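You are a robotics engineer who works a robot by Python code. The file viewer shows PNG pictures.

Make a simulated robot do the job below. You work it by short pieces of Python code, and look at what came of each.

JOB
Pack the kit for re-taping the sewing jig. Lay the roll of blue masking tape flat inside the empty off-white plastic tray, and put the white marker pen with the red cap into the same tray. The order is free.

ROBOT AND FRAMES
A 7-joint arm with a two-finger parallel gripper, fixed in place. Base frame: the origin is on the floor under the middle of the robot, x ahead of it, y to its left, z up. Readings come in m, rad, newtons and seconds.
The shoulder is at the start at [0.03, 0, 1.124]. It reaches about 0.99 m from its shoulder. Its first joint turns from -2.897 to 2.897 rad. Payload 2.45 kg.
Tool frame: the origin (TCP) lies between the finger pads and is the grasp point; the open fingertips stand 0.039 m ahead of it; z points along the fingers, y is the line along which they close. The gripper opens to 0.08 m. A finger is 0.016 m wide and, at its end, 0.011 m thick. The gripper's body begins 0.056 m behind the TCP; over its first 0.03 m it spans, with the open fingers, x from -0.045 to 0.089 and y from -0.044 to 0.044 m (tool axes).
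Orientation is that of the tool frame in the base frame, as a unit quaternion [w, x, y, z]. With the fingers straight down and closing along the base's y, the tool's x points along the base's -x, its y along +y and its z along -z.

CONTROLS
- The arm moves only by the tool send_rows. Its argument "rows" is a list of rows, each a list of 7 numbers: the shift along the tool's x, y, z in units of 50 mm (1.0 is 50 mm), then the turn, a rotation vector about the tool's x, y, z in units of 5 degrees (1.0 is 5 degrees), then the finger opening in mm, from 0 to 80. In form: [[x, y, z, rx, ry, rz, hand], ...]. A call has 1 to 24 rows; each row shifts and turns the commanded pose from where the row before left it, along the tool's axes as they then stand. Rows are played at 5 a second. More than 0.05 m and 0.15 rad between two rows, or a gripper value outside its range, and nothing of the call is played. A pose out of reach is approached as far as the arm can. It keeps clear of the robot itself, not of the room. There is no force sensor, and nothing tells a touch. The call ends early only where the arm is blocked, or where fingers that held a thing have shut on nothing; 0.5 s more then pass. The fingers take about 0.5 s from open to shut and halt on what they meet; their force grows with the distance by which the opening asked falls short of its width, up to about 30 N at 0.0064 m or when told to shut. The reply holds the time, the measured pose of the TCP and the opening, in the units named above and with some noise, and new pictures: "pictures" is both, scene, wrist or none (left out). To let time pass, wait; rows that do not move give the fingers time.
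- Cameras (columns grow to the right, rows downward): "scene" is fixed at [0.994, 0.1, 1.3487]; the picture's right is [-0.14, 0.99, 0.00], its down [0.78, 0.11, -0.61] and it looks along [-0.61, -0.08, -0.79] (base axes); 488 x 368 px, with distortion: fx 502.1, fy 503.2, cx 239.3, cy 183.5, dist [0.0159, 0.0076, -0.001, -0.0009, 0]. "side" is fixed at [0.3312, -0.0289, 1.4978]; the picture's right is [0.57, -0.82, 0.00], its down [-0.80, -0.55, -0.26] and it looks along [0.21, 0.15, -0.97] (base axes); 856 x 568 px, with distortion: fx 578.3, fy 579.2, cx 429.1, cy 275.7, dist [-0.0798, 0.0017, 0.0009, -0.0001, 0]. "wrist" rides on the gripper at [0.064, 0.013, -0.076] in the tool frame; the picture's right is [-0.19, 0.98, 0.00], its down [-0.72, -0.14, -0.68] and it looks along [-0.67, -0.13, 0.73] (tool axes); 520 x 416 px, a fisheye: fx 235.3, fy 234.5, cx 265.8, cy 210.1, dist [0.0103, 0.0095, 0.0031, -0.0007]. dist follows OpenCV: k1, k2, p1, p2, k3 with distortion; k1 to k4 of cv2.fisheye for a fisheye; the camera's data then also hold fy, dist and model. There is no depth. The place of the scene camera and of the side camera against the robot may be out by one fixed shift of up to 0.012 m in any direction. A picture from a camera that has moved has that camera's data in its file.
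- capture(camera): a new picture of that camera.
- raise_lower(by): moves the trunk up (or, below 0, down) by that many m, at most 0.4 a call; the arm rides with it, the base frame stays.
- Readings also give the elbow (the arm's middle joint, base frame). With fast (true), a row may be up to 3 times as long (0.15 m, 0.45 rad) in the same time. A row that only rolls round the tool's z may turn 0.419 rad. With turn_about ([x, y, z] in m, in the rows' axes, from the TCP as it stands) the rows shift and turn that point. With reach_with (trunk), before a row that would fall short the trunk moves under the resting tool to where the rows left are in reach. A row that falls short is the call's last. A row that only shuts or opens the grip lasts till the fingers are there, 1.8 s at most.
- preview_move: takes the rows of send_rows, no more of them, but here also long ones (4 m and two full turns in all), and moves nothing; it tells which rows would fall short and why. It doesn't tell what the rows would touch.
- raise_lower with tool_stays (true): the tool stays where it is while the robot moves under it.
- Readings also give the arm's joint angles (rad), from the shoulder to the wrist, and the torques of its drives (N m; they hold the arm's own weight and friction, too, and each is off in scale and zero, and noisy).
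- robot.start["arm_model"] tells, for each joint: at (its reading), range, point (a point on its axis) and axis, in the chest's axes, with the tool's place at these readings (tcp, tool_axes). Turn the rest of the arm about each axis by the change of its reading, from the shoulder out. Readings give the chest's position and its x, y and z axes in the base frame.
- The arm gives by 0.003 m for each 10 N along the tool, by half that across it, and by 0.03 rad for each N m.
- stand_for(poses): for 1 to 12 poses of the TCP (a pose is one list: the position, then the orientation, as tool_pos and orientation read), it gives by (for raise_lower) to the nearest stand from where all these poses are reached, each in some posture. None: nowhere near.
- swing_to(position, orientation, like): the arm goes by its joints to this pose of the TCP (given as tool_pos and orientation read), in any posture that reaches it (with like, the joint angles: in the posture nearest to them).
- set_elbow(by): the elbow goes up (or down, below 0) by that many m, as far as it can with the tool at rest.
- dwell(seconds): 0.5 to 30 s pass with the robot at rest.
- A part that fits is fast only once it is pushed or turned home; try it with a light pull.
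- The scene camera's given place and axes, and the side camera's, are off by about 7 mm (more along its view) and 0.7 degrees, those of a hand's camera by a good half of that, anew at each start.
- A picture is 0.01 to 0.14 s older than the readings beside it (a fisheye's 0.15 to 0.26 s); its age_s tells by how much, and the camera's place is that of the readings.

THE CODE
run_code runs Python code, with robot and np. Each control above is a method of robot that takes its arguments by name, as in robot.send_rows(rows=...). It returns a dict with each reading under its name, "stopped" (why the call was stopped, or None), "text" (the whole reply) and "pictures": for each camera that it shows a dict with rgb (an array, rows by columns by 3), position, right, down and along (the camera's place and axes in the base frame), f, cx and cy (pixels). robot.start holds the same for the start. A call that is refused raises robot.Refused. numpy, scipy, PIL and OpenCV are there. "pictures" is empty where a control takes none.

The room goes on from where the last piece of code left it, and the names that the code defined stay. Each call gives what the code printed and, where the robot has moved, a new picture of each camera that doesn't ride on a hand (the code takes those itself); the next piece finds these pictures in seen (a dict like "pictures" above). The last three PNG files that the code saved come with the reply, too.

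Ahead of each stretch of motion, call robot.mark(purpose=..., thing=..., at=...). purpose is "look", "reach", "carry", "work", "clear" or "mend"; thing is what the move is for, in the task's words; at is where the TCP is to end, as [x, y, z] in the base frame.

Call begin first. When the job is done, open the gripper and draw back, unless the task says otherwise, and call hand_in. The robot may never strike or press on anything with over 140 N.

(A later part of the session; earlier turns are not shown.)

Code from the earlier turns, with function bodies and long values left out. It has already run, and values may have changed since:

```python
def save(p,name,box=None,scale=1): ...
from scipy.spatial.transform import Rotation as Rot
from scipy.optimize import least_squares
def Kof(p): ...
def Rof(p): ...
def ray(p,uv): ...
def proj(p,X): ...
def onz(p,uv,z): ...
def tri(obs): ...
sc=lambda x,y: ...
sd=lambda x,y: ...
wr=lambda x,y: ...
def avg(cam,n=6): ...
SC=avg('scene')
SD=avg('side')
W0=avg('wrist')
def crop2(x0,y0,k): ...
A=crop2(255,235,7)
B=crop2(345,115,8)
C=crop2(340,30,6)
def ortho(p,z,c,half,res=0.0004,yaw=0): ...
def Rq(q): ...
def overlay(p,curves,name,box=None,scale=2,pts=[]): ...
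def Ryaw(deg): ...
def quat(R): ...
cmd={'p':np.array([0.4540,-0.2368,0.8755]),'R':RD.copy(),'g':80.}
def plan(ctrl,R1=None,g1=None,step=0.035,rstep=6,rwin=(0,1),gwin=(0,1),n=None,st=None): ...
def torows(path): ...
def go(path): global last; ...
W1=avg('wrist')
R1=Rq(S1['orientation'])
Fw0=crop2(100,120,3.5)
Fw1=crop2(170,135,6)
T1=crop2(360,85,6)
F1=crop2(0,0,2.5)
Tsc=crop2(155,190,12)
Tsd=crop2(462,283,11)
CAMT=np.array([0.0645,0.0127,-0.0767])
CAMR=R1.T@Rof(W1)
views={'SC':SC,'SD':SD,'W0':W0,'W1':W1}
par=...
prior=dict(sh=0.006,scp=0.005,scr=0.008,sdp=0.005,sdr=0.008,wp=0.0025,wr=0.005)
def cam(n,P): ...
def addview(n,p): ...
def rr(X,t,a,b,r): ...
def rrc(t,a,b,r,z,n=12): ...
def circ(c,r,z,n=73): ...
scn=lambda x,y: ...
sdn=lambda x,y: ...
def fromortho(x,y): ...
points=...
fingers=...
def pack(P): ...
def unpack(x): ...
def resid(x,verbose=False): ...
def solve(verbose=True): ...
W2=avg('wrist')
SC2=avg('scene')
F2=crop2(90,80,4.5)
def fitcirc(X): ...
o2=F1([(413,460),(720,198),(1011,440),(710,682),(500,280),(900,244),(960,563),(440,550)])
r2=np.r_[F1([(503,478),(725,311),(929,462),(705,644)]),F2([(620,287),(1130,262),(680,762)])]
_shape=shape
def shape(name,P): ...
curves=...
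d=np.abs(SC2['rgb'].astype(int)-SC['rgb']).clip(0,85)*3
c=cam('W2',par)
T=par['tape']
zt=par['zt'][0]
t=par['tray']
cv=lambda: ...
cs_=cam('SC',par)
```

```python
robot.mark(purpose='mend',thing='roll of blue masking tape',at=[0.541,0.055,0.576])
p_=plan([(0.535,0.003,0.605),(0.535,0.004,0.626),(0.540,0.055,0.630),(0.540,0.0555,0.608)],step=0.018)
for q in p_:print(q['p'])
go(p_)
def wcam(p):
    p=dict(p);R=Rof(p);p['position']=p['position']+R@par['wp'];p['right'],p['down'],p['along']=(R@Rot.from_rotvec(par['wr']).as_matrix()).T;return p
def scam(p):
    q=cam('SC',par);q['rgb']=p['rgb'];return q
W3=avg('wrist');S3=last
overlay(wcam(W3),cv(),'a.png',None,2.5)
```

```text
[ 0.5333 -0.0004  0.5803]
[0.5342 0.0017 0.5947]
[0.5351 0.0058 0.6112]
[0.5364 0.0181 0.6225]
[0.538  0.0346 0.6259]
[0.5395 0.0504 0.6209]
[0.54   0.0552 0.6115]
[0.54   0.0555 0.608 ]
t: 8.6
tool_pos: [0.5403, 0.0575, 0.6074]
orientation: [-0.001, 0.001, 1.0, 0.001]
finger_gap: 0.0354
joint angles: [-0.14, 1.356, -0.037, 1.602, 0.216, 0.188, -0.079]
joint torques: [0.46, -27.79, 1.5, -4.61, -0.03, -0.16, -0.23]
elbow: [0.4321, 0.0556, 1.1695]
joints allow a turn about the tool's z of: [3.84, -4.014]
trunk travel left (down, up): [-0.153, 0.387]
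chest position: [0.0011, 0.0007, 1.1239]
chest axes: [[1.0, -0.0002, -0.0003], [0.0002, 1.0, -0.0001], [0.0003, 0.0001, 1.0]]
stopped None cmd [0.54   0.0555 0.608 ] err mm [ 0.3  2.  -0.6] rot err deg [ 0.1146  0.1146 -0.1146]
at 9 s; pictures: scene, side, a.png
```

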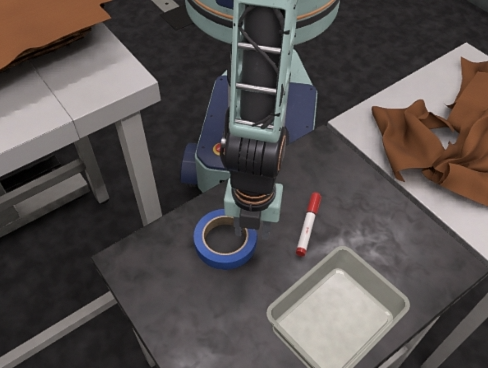

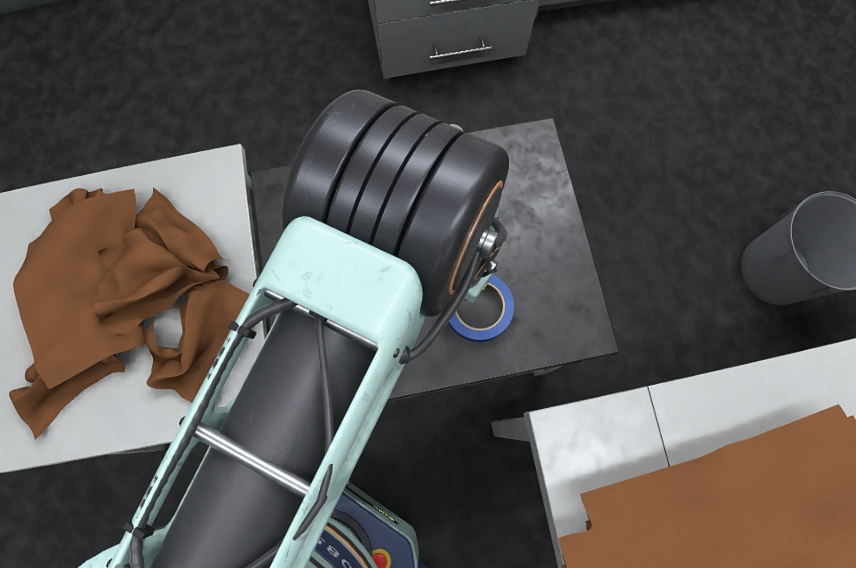

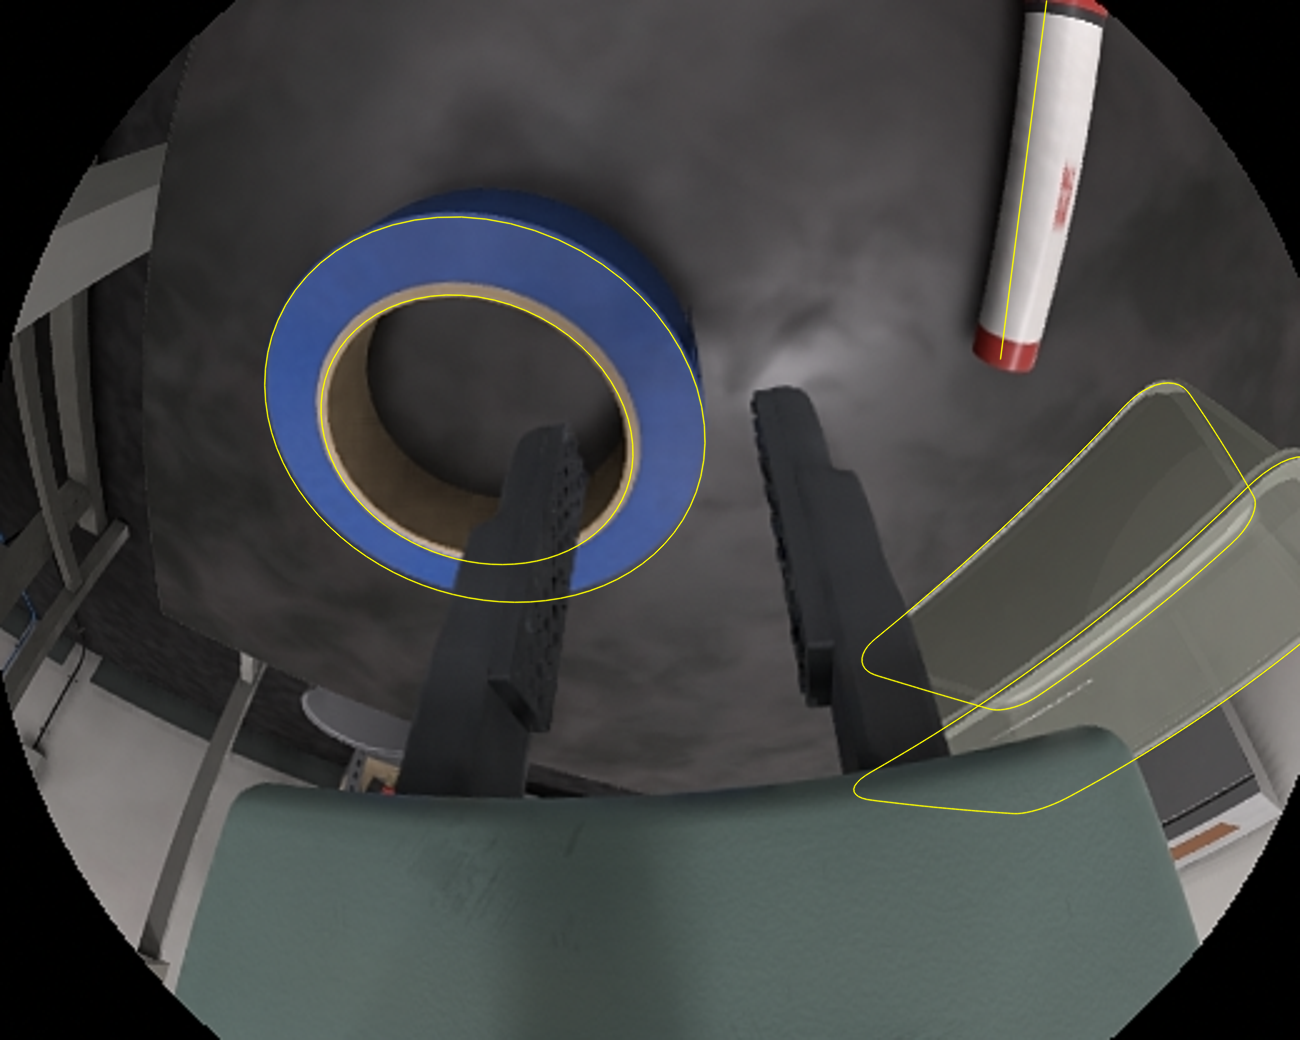

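```python
robot.mark(purpose='reach',thing='roll of blue masking tape',at=[0.540,0.055,0.575])
go(plan([(0.5395,0.054,0.5758)],step=0.014))
W4=robot.capture(camera='wrist')['pictures']['wrist']
uv=proj(wcam(W4),[0.540,0.055,zt+0.025]).astype(int);px=W4['rgb'][uv[1],uv[0]].astype(int);print(px)
if px[2]>px[0]+25:
    go([dict(cmd,g=0.)])
W5=avg('wrist');S5=last
overlay(wcam(W5),cv(),'a.png',None,2.5)
```

```text
t: 9.9
tool_pos: [0.5405, 0.0548, 0.5746]
orientation: [-0.001, 0.001, 1.0, 0.001]
finger_gap: 0.0354
joint angles: [-0.133, 1.433, -0.035, 1.531, 0.213, 0.182, -0.08]
joint torques: [0.33, -28.49, 2.29, -3.9, -0.09, -0.02, -0.19]
elbow: [0.433, 0.0545, 1.1415]
joints allow a turn about the tool's z of: [3.84, -4.014]
trunk travel left (down, up): [-0.153, 0.387]
chest position: [0.0011, 0.0006, 1.1239]
chest axes: [[1.0, -0.0001, -0.0004], [0.0001, 1.0, -0.0001], [0.0004, 0.0001, 1.0]]
stopped None cmd [0.5395 0.054  0.5758] err mm [ 1.   0.8 -1.2] rot err deg [ 0.1146  0.1146 -0.1146]
[ 47  62 104]
t: 10.6
tool_pos: [0.5407, 0.055, 0.575]
orientation: [-0.001, 0.001, 1.0, 0.001]
finger_gap: 0.0161
joint angles: [-0.133, 1.433, -0.035, 1.531, 0.213, 0.183, -0.08]
joint torques: [1.03, -28.47, 2.21, -4.97, 0.07, -0.15, -0.12]
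elbow: [0.433, 0.0545, 1.1415]
joints allow a turn about the tool's z of: [3.84, -4.014]
trunk travel left (down, up): [-0.153, 0.387]
chest position: [0.0011, 0.0006, 1.1239]
chest axes: [[1.0, -0.0001, -0.0004], [0.0001, 1.0, -0.0001], [0.0004, 0.0001, 1.0]]
stopped None cmd [0.5395 0.054  0.5758] err mm [ 1.2  1.  -0.8] rot err deg [ 0.1146  0.1146 -0.1146]
at 11 s; pictures: scene, side, a.png
```

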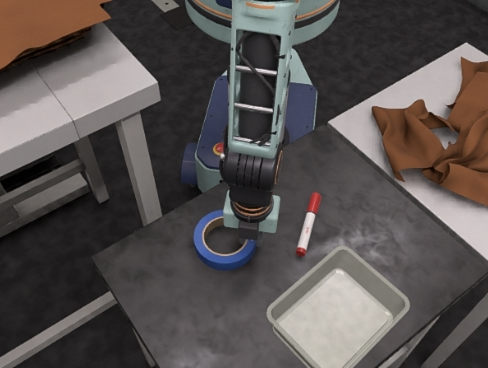

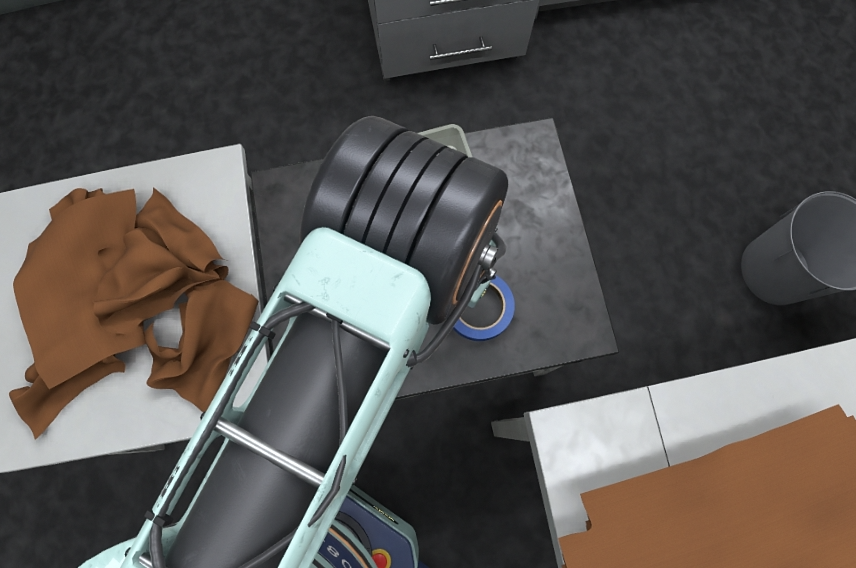

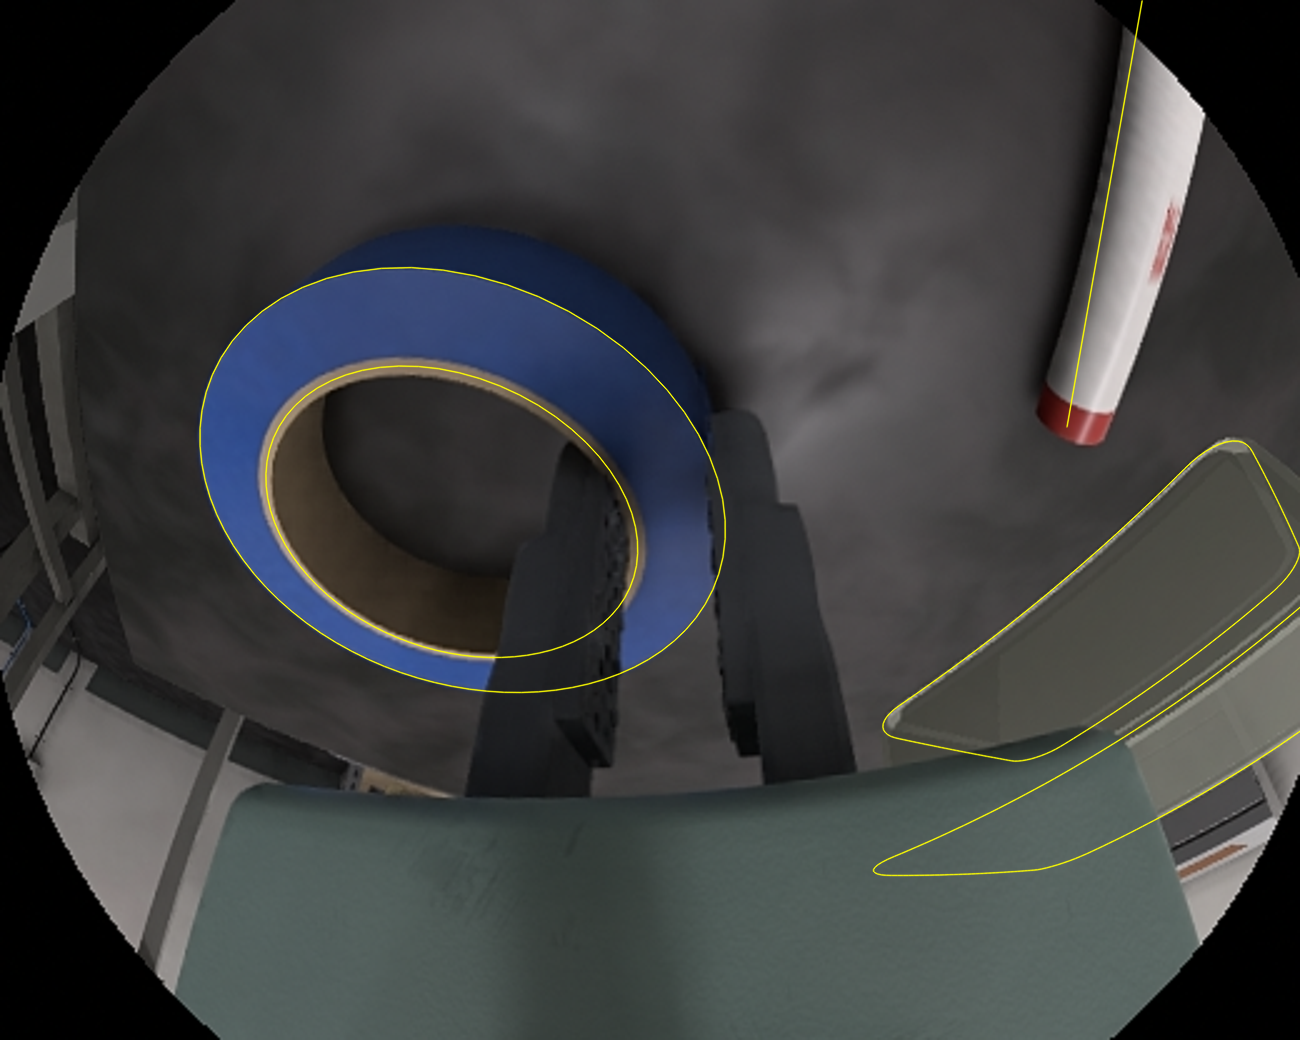

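```python
t=par['tray'];u=np.array([np.cos(t[2]),np.sin(t[2])]);v=np.array([-u[1],u[0]]);yawT=90+np.degrees(t[2])
tg=t[:2]+(0.014-0.047)*u;print(tg,yawT)
robot.mark(purpose='carry',thing='roll of blue masking tape',at=[float(tg[0]),float(tg[1]),0.579])
tc_=tg-[0.001,0.001]
p_=plan([(0.5395,0.054,0.66),(0.55,0.075,0.70),(*tc_,0.715),(*tc_,0.66)],R1=Ryaw(yawT),rwin=(0.15,0.9),step=0.03)
for q in p_:print(q['p'])
go(p_)
W6=avg('wrist');S6=last
def tool(p):
    R=Rof(p)@CAMR.T;return p['position']-R@CAMT,R
Pt,Rt=tool(W5);held=[(cc-Pt)@Rt for cc in cv()[:2]]
Pt,Rt=tool(W6)
trayc=lambda:[rrc(par['tray'],*par['flo'],par['zt'][0]+.003),rrc(par['tray'],*par['rimo'],par['zt'][0]+par['tray'][3]),rrc(par['tray'],*(par['rimo']-par['rimw']),par['zt'][0]+par['tray'][3])]
overlay(wcam(W6),[h@Rt.T+Pt for h in held]+trayc(),'a.png',None,2.5)
save(W6,'b.png',(80,20,400,300),4)
```

```text
[0.6374 0.227 ] 50.34602904522981
[0.5395 0.054  0.5795]
[0.5396 0.0541 0.5905]
[0.5399 0.0548 0.6089]
[0.5412 0.0572 0.6346]
[0.5447 0.0638 0.6593]
[0.5526 0.0781 0.6791]
[0.5639 0.0984 0.6905]
[0.5761 0.1202 0.6974]
[0.5887 0.1424 0.7018]
[0.6015 0.1649 0.7036]
[0.6143 0.1874 0.7019]
[0.6258 0.2075 0.6948]
[0.633  0.22   0.6829]
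[0.6358 0.2249 0.6707]
[0.6364 0.226  0.6627]
[0.6364 0.226  0.66  ]
t: 14.3
tool_pos: [0.636, 0.226, 0.6609]
orientation: [-0.001, -0.427, 0.904, 0.001]
finger_gap: 0.0161
joint angles: [-0.333, 1.398, 0.042, 1.155, -0.068, 0.588, -0.483]
joint torques: [1.03, -32.3, 3.84, -8.35, -0.11, -0.03, -0.16]
elbow: [0.4149, 0.1337, 1.1532]
joints allow a turn about the tool's z of: [4.014, -2.967]
trunk travel left (down, up): [-0.153, 0.387]
chest position: [0.0011, 0.0006, 1.1241]
chest axes: [[1.0, 0.0002, -0.0004], [-0.0002, 1.0, -0.0001], [0.0004, 0.0001, 1.0]]
stopped None cmd [0.6364 0.226  0.66  ] err mm [-0.3896 -0.0199  0.9   ] rot err deg [0.055  0.1525 0.2209]
at 14 s; pictures: scene, side, a.png, b.png
```

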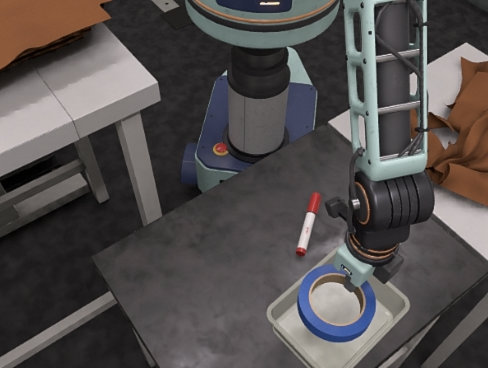

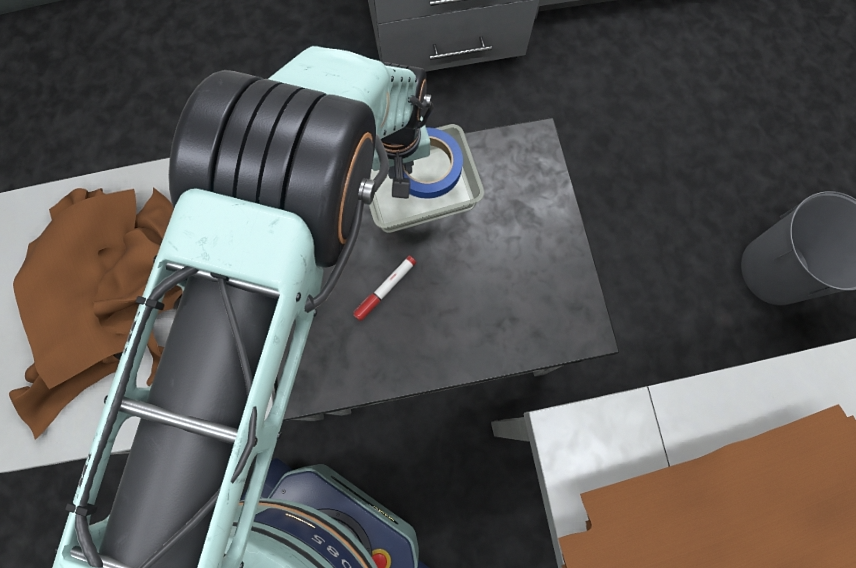

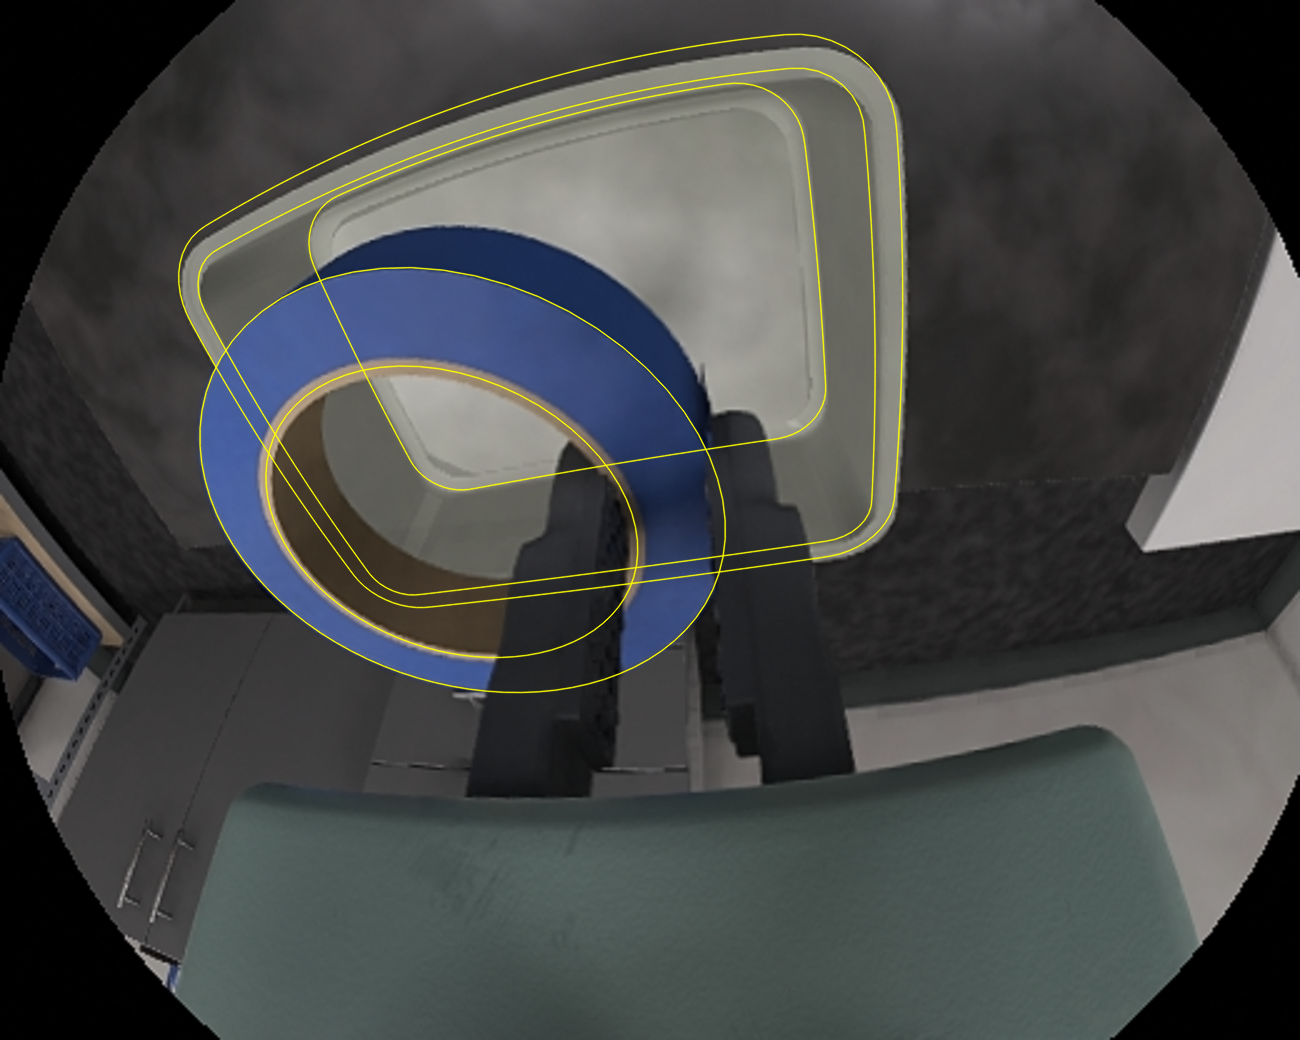

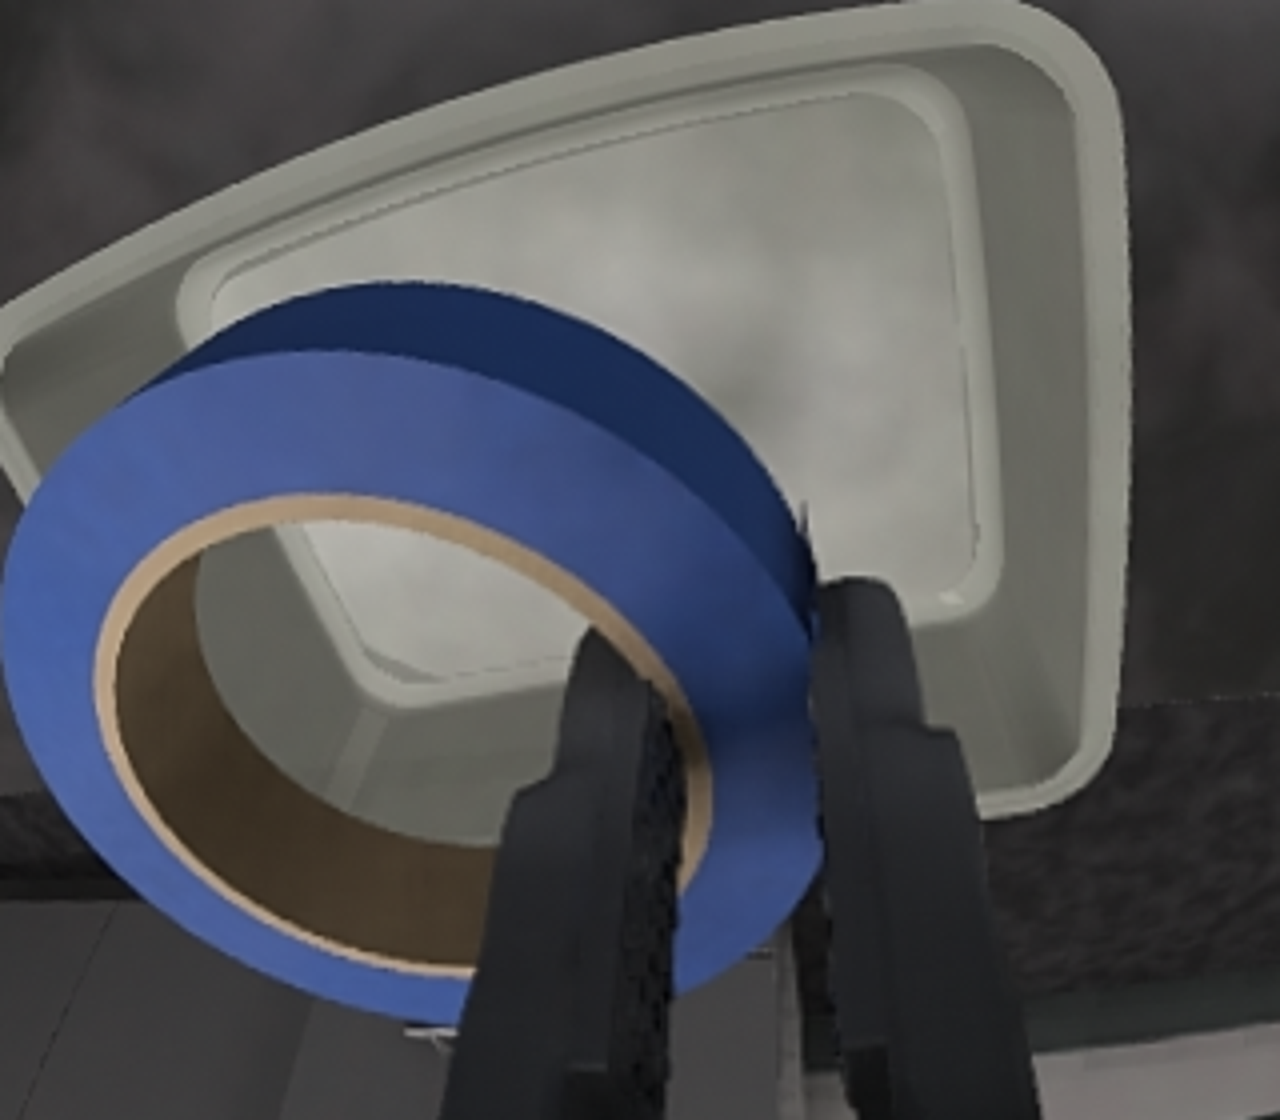

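```python
G=crop2(80,20,4);addview('W6',W6);addview('W5',W5);addview('W3',W3)
ro6=G([(100,250),(300,154),(500,84),(700,33),(900,2),(1080,38),(1128,180),(1132,400),(1120,680),(1085,787),(1000,820)])
ri6=G([(100,292),(850,58),(1040,62),(1078,180),(1088,400),(1083,690),(1055,776),(1000,795),(20,452)])
fl6=G([(300,210),(500,139),(700,89),(850,65),(945,82),(975,200),(994,400),(1003,540),(980,610),(480,700),(555,686),(380,703),(310,600),(190,272)])
fi6=G([(300,237),(500,166),(700,117),(850,94),(948,220),(965,380),(976,530),(490,670),(560,658),(335,590)])
curves+=[('W6','ro',ro6),('W6','ri',ri6),('W6','fl',fl6)]
points['mplug'][1].extend([('W5',F1((1079,401))),('W3',F1((1009,335)))]);points['mband'][1].append(('W3',F1((1066,10))))
points['tc'][1].extend([('W5',F1((134,661))),('W3',F1((161,612)))]);points['tc2'][1].append(('W6',F1((186,549))))
fingers.append((0.0161,[(1,1,0,G((820,586))),(-1,1,1,F1((580,717))),(-1,-1,1,F1((611,765))),(1,1,1,F1((729,705))),(1,-1,1,F1((738,754)))]));par['fz']=np.r_[par['fz'],0.019]
solve(False)
t=par['tray'];zt=par['zt'][0];u=np.array([np.cos(t[2]),np.sin(t[2])]);v=np.array([-u[1],u[0]]);UV=np.array([u,v]).T
c=wcam(W6)
for nm,pp,z in(('ro',ro6,zt+t[3]),('ri',ri6,zt+t[3]),('fl',fl6,zt+.003),('fi',fi6,zt+.003)):print(nm,np.round(1000*(onz(c,pp,z)[:,:2]-t[:2])@UV,1).tolist())
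hc=held[0][:-1].mean(0);print('held',hc,'tape in tray axes',((Rt@hc+Pt)[:2]-t[:2])@UV,Pt)
```

```text
sh [ 0.0034 -0.0015 -0.0063] +- [0.0035 0.0036 0.0039]
scp [0.0003 0.0025 0.0006] +- [0.0037 0.0038 0.0037]
scr [-0.0153 -0.0057 -0.0124] +- [0.0038 0.0033 0.0022]
sdp [ 0.002  -0.0038 -0.005 ] +- [0.0037 0.004  0.0038]
sdr [-0.0021  0.0004  0.0138] +- [0.0031 0.0034 0.0026]
wp [ 0.0004 -0.0025  0.0002] +- [0.0002 0.0007 0.0012]
wr [ 0.0004 -0.0053 -0.0017] +- [0.0019 0.002  0.0018]
zt [0.5457] +- [0.0015]
tape [ 0.5341 -0.0484  0.0562  0.0396  0.0251] +- [0.0008 0.0006 0.0002 0.0002 0.0003]
tray [ 0.6638  0.2081 -0.6911  0.0598] +- [0.0009 0.0008 0.003  0.0004]
rimo [0.0944 0.0747 0.0202] +- [0.0003 0.0003 0.0005]
rimw [0.0069] +- [0.0001]
flo [0.0846 0.0654 0.0174] +- [0.0003 0.0003 0.0009]
eW0 [-0.053  -1.1105  0.1349 -1.011  -0.3083 -0.16  ] +- [0.8932 1.0504 0.9212 0.7949 0.8271 0.7821]
eW1 [ 0.5815  1.3167  0.0925  0.0732  0.5424 -0.9797] +- [0.6853 0.8097 0.6642 0.7528 0.8337 0.7571]
pmband [0.4613 0.1574 0.5553] +- [0.0008 0.0008 0.0016]
pmplug [0.5413 0.1456 0.5549] +- [0.0008 0.0007 0.0016]
pmend [0.5484 0.1447 0.5549] +- [0.0009 0.0009 0.0016]
pmcap [0.4145 0.1649 0.5554] +- [0.0011 0.0011 0.0016]
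ptc [ 0.6059 -0.2228  0.5458] +- [0.0012 0.0012 0.0015]
ptc2 [0.9152 0.0852 0.5456] +- [0.0021 0.0014 0.0016]
pbc [ 0.4133 -0.1172  0.7991] +- [0.0009 0.001  0.0017]
pbs [ 0.5163 -0.221   0.8018] +- [0.0012 0.0009 0.0017]
fz [0.0386 0.0273 0.025  0.0188] +- [0.001 0.001 0.001 0.001]
fs [0.0069 0.0074 0.0601 0.0011] +- [0.0003 0.0002 0.0006 0.0002]
eW2 [-0.0903  0.7354  0.268   0.3775  0.419   1.21  ] +- [0.7206 0.9232 0.6524 0.842  0.9072 1.0061]
tape2 [0.5417 0.0084] +- [0.0008 0.0006]
eW6 [-0.1816 -1.1301 -0.271   0.296  -0.0564 -0.2028] +- [0.8267 0.9873 0.6913 0.8752 0.8542 0.863 ]
eW5 [-0.199   0.1641 -0.0652 -0.1271  0.033   0.3358] +- [0.7291 0.8007 0.7688 0.8605 0.9614 0.8701]
eW3 [-0.101   0.031  -0.0501 -0.055  -0.0103 -0.3092] +- [0.6732 0.7678 0.7727 0.8568 0.9407 0.8524]
ro [[52.3, -73.8], [14.6, -74.1], [-15.2, -73.9], [-41.6, -73.9], [-66.9, -73.9], [-89.7, -67.2], [-95.0, -47.0], [-94.9, -13.0], [-94.9, 42.3], [-89.4, 69.6], [-71.5, 75.7]]
ri [[55.6, -67.7], [-59.4, -67.2], [-84.0, -64.2], [-87.7, -47.4], [-87.8, -13.7], [-87.7, 43.5], [-82.9, 65.1], [-71.5, 68.2], [88.1, -49.0]]
fl [[45.4, -64.7], [1.4, -65.0], [-37.1, -64.9], [-64.7, -64.6], [-81.6, -59.1], [-84.5, -35.2], [-84.6, 8.4], [-84.7, 43.7], [-78.3, 62.6], [51.6, 65.7], [30.2, 65.5], [80.0, 60.6], [84.2, 25.1], [75.4, -61.6]]
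fi [[47.6, -59.3], [2.9, -59.8], [-36.0, -59.6], [-63.8, -59.0], [-78.7, -31.7], [-78.7, 3.0], [-78.5, 40.0], [45.3, 56.9], [26.0, 57.1], [76.0, 24.1]]
held [-0.0018 -0.0461  0.0041] tape in tray axes [ 0.0126 -0.0021] [0.6356 0.2264 0.6616]
at 14 s; pictures: none, as the robot has not moved
```

```python
xy=cmd['p'][:2]+0.0018*v+0.001*u
robot.mark(purpose='carry',thing='roll of blue masking tape',at=[float(xy[0]),float(xy[1]),0.578])
go(plan([(*xy,0.64),(*xy,0.61),(*xy,0.578)],step=0.016))
W7=avg('wrist');Pt,Rt=tool(W7);print('tape in tray axes',((Rt@hc+Pt)[:2]-t[:2])@UV,Pt,tool(W5)[0])
overlay(wcam(W7),[h@Rt.T+Pt for h in held]+trayc(),'a.png',None,2.5)
```

```text
t: 16.1
tool_pos: [0.6394, 0.2275, 0.5796]
orientation: [0.0, -0.425, 0.905, 0.001]
finger_gap: 0.0161
joint angles: [-0.335, 1.611, 0.042, 0.923, -0.073, 0.609, -0.485]
joint torques: [-0.1, -31.64, 2.53, -7.76, -0.04, -0.09, -0.18]
elbow: [0.4102, 0.1362, 1.0685]
joints allow a turn about the tool's z of: [4.014, -2.967]
trunk travel left (down, up): [-0.153, 0.387]
chest position: [0.001, 0.0006, 1.1241]
chest axes: [[1.0, 0.0002, -0.0003], [-0.0002, 1.0, -0.0001], [0.0003, 0.0001, 1.0]]
stopped None cmd [0.6383 0.2268 0.578 ] err mm [1.0925 0.7306 1.6   ] rot err deg [ 0.1037  0.0488 -0.0353]
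tape in tray axes [0.0141 0.0009] [0.6387 0.2278 0.5809] [0.5394 0.0542 0.5759]
at 16 s; pictures: scene, side, a.png
```

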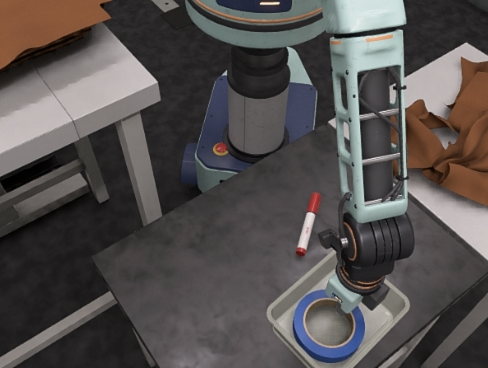

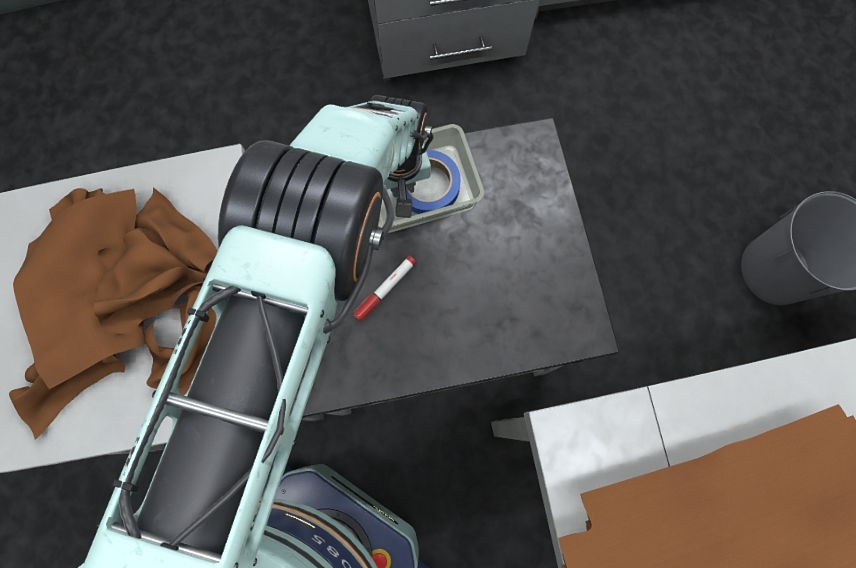

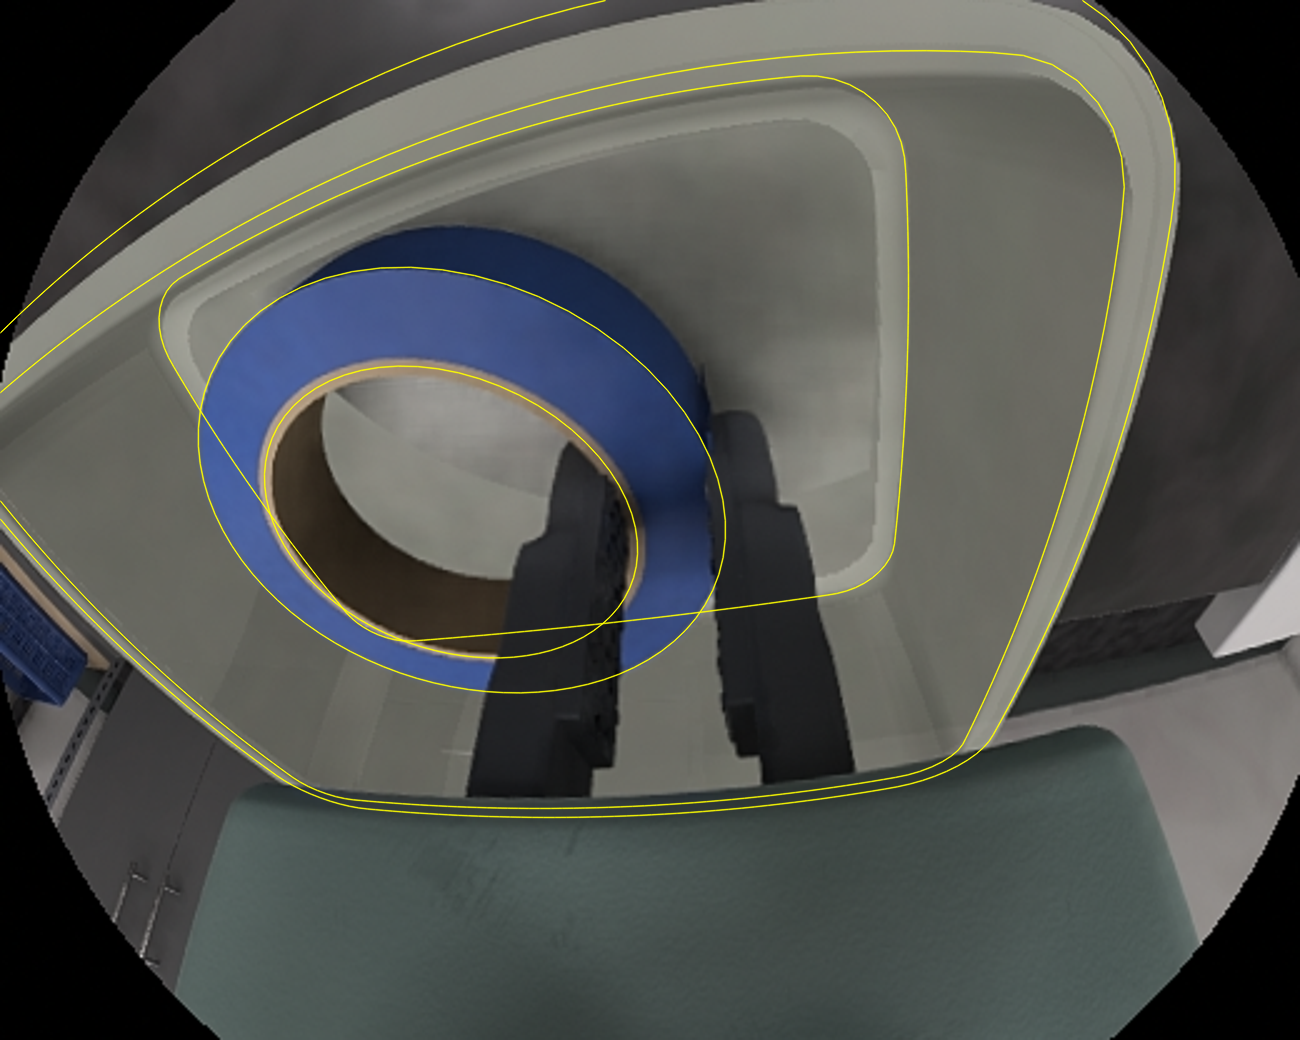

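```python
x0=cmd['p'][:2].copy()
robot.mark(purpose='clear',thing='roll of blue masking tape',at=[float(x0[0]),float(x0[1]),0.579])
go([dict(cmd,g=24.),dict(cmd,g=32.)])
M=(par['pmcap']+par['pmend'])/2;d=par['pmend']-par['pmcap'];yawM=np.degrees(np.arctan2(d[1],d[0]));print(M,yawM)
if last['finger_gap']>0.027:
    robot.mark(purpose='reach',thing='white marker pen with the red cap',at=[float(M[0]),float(M[1]),0.571])
    p_=plan([(*x0,0.64),(*x0,0.70),(M[0],M[1],0.72),(M[0],M[1],0.61)],R1=Ryaw(yawM),rwin=(0.22,0.92),step=0.032,rstep=6.5)
    for q in p_:print(q['p'])
    go(p_)
W8=avg('wrist');SC8=avg('scene')
overlay(wcam(W8),[np.linspace(par['pmcap'],par['pmend'],20)]+trayc(),'a.png',None,2.5)
overlay(scam(SC8),trayc(),'b.png',(230,180,430,368),5)
```

```text
t: 17.7
tool_pos: [0.6386, 0.2264, 0.5793]
orientation: [-0.001, -0.425, 0.905, 0.001]
finger_gap: 0.0322
joint angles: [-0.337, 1.613, 0.042, 0.922, -0.073, 0.609, -0.485]
joint torques: [0.49, -32.94, 2.7, -7.22, -0.07, -0.05, -0.07]
elbow: [0.4101, 0.1364, 1.0659]
joints allow a turn about the tool's z of: [4.014, -2.967]
trunk travel left (down, up): [-0.153, 0.387]
chest position: [0.0011, 0.0006, 1.124]
chest axes: [[1.0, 0.0002, -0.0004], [-0.0002, 1.0, -0.0001], [0.0004, 0.0001, 1.0]]
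stopped None cmd [0.6383 0.2268 0.578 ] err mm [ 0.2925 -0.3694  1.3   ] rot err deg [ 0.055   0.1525 -0.0353]
[0.4814 0.1548 0.5552] -8.591605034203985
[0.6383 0.2268 0.581 ]
[0.6383 0.2268 0.5902]
[0.6381 0.2267 0.6054]
[0.6372 0.2263 0.6266]
[0.6333 0.2245 0.6503]
[0.6229 0.2197 0.6713]
[0.6059 0.2119 0.6862]
[0.5858 0.2027 0.6958]
[0.5645 0.1929 0.7013]
[0.5427 0.1829 0.7023]
[0.5214 0.1732 0.6971]
[0.5032 0.1648 0.684 ]
[0.4907 0.1591 0.6644]
[0.4848 0.1564 0.6454]
[0.4824 0.1553 0.63  ]
[0.4816 0.1549 0.6189]
[0.4815 0.1548 0.6122]
[0.4814 0.1548 0.61  ]
t: 21.7
tool_pos: [0.4807, 0.1553, 0.6096]
orientation: [-0.001, 0.074, 0.997, -0.001]
finger_gap: 0.0322
joint angles: [-0.361, 1.328, -0.035, 1.723, 0.346, 0.099, 0.157]
joint torques: [1.66, -26.98, 2.79, -4.43, -0.14, -0.23, -0.44]
elbow: [0.4068, 0.1428, 1.1838]
joints allow a turn about the tool's z of: [3.665, -4.538]
trunk travel left (down, up): [-0.153, 0.387]
chest position: [0.0011, 0.0006, 1.124]
chest axes: [[1.0, -0.0001, -0.0003], [0.0001, 1.0, -0.0001], [0.0003, 0.0001, 1.0]]
stopped None cmd [0.4814 0.1548 0.61  ] err mm [-0.7447  0.4698 -0.4   ] rot err deg [-0.1057  0.1229  0.1019]
at 22 s; pictures: scene, side, a.png, b.png
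```

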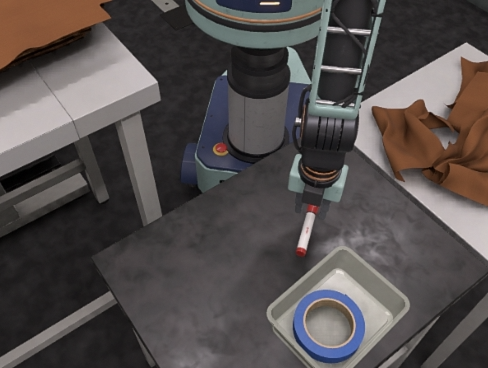

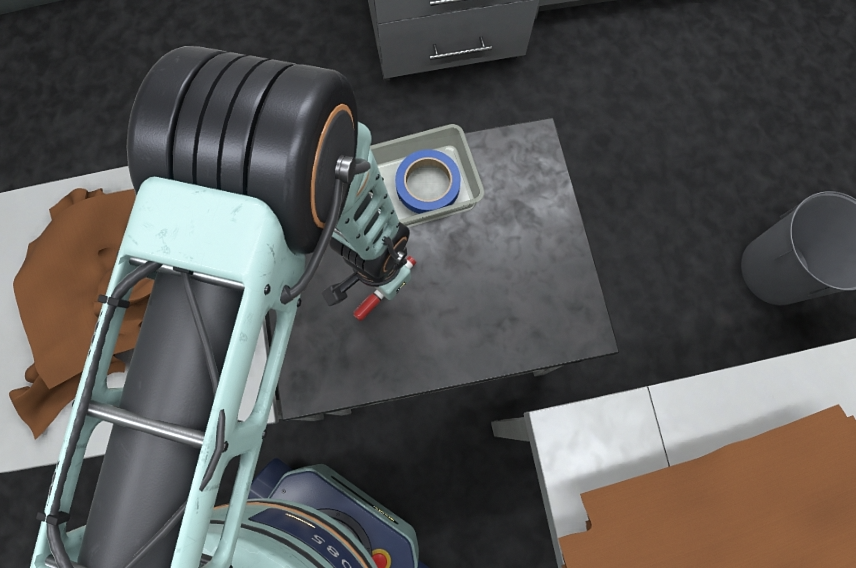

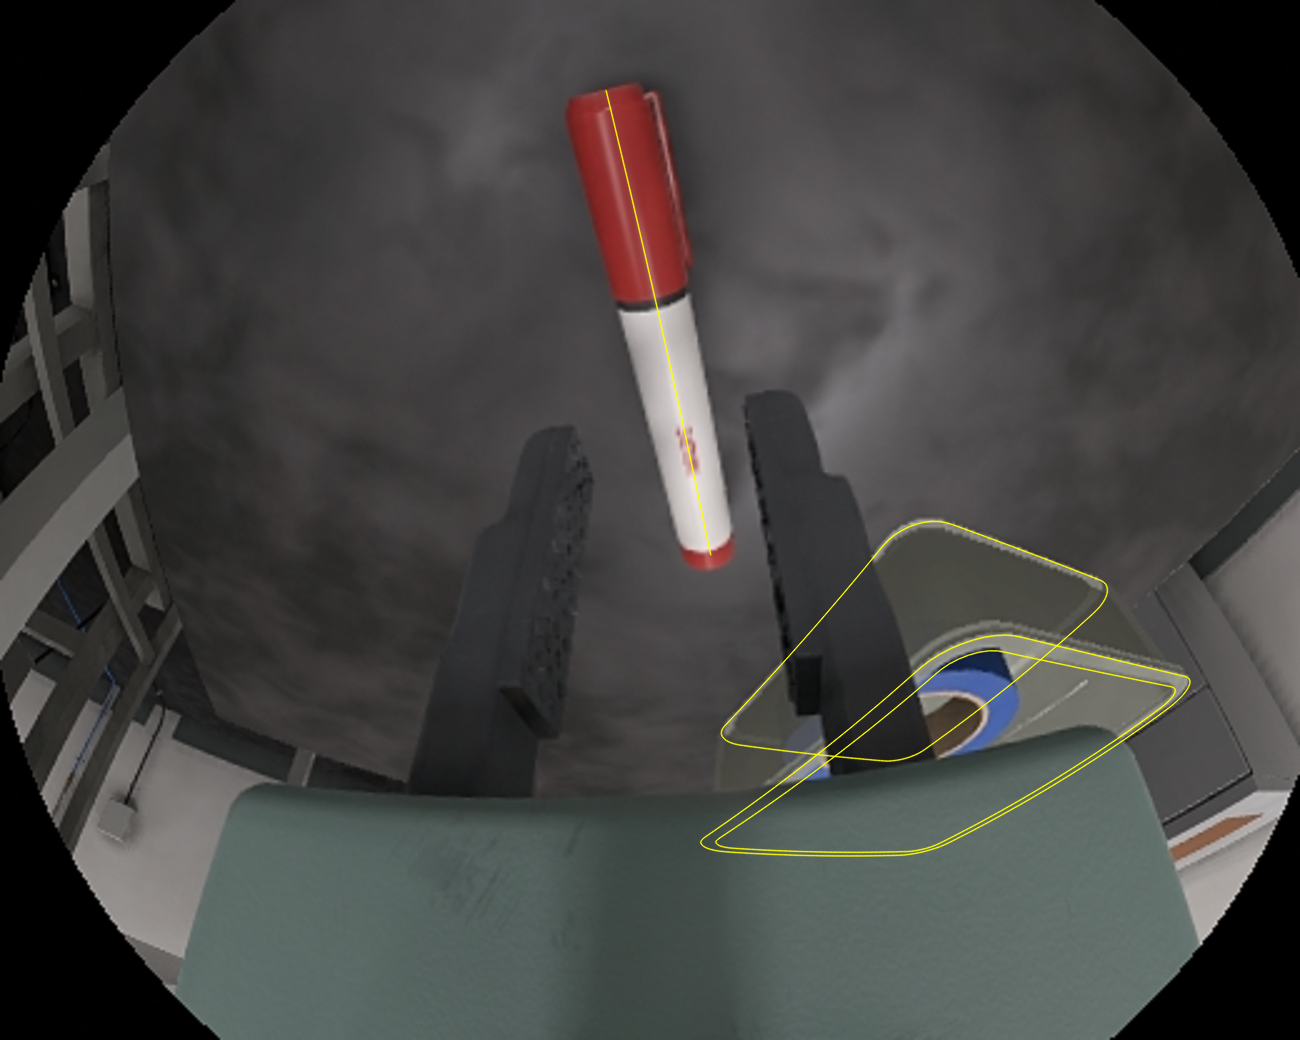

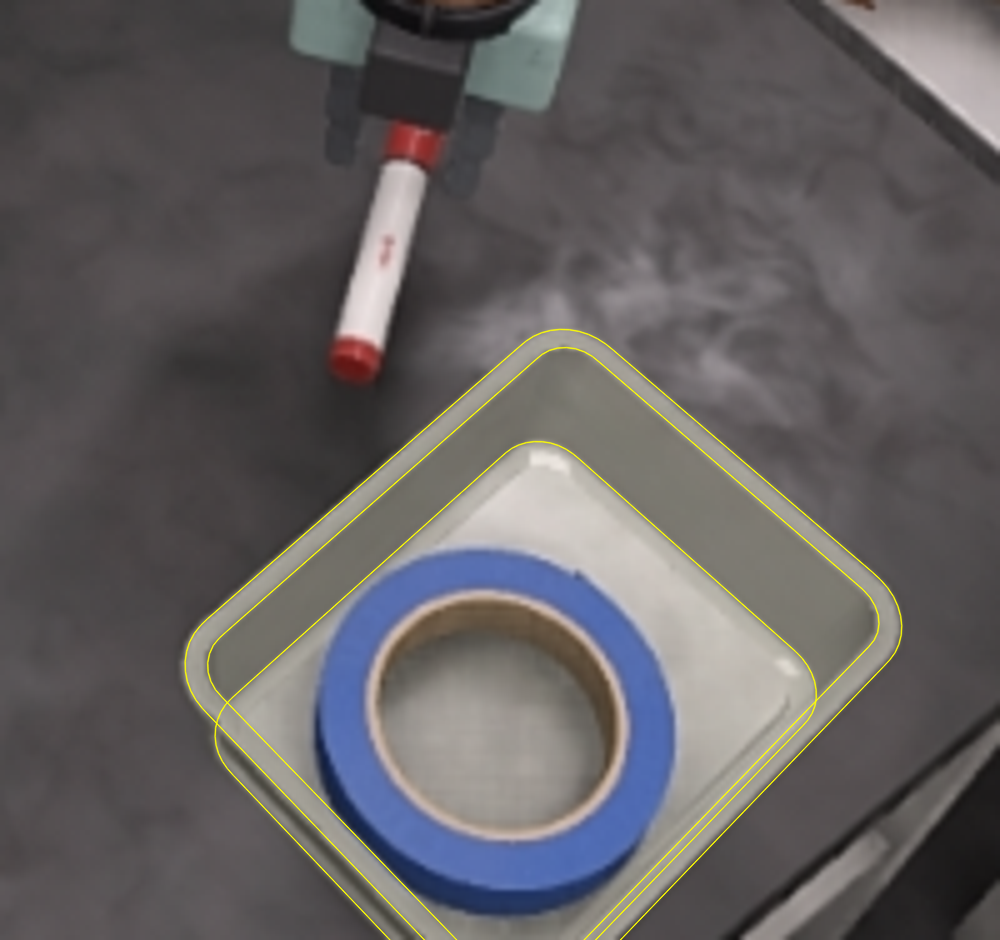

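```python
robot.mark(purpose='reach',thing='white marker pen with the red cap',at=[float(M[0]),float(M[1]),0.570])
go(plan([(M[0],M[1]-0.0005,0.5703)],g1=27.,gwin=(0,0.4),step=0.014))
W9=robot.capture(camera='wrist')['pictures']['wrist']
uv=proj(wcam(W9),M+[0,0,0.009]).astype(int);px=W9['rgb'][uv[1],uv[0]].astype(int);print(px)
save(W9,'a.png',None,2)
if px.min()>120:
    go([dict(cmd,g=0.)])
W10=avg('wrist');print(tool(W10)[0])
overlay(wcam(W10),[np.linspace(par['pmcap'],par['pmend'],20)],'b.png',None,2.5)
```

```text
t: 22.8
tool_pos: [0.4816, 0.1532, 0.5707]
orientation: [-0.001, 0.074, 0.997, -0.001]
finger_gap: 0.0272
joint angles: [-0.354, 1.422, -0.031, 1.639, 0.344, 0.089, 0.155]
joint torques: [1.6, -28.0, 1.89, -2.68, -0.14, -0.12, -0.15]
elbow: [0.4114, 0.1403, 1.145]
joints allow a turn about the tool's z of: [3.665, -4.712]
trunk travel left (down, up): [-0.153, 0.387]
chest position: [0.0011, 0.0006, 1.124]
chest axes: [[1.0, -0.0002, -0.0004], [0.0002, 1.0, -0.0001], [0.0004, 0.0001, 1.0]]
stopped None cmd [0.4814 0.1543 0.5703] err mm [ 0.1553 -1.1302  0.4   ] rot err deg [-0.1057  0.1229  0.1019]
[162 157 157]
t: 23.6
tool_pos: [0.4801, 0.1538, 0.5708]
orientation: [-0.001, 0.074, 0.997, -0.001]
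finger_gap: 0.0167
joint angles: [-0.354, 1.422, -0.03, 1.641, 0.344, 0.086, 0.155]
joint torques: [0.57, -27.56, 2.79, -3.83, -0.07, -0.12, -0.25]
elbow: [0.4114, 0.1403, 1.145]
joints allow a turn about the tool's z of: [3.665, -4.712]
trunk travel left (down, up): [-0.153, 0.387]
chest position: [0.0011, 0.0006, 1.124]
chest axes: [[1.0, -0.0001, -0.0004], [0.0001, 1.0, -0.0001], [0.0004, 0.0001, 1.0]]
stopped None cmd [0.4814 0.1543 0.5703] err mm [-1.3447 -0.5302  0.5   ] rot err deg [-0.1057  0.1229  0.1019]
[0.4803 0.1527 0.5711]
at 24 s; pictures: scene, side, a.png, b.png
```

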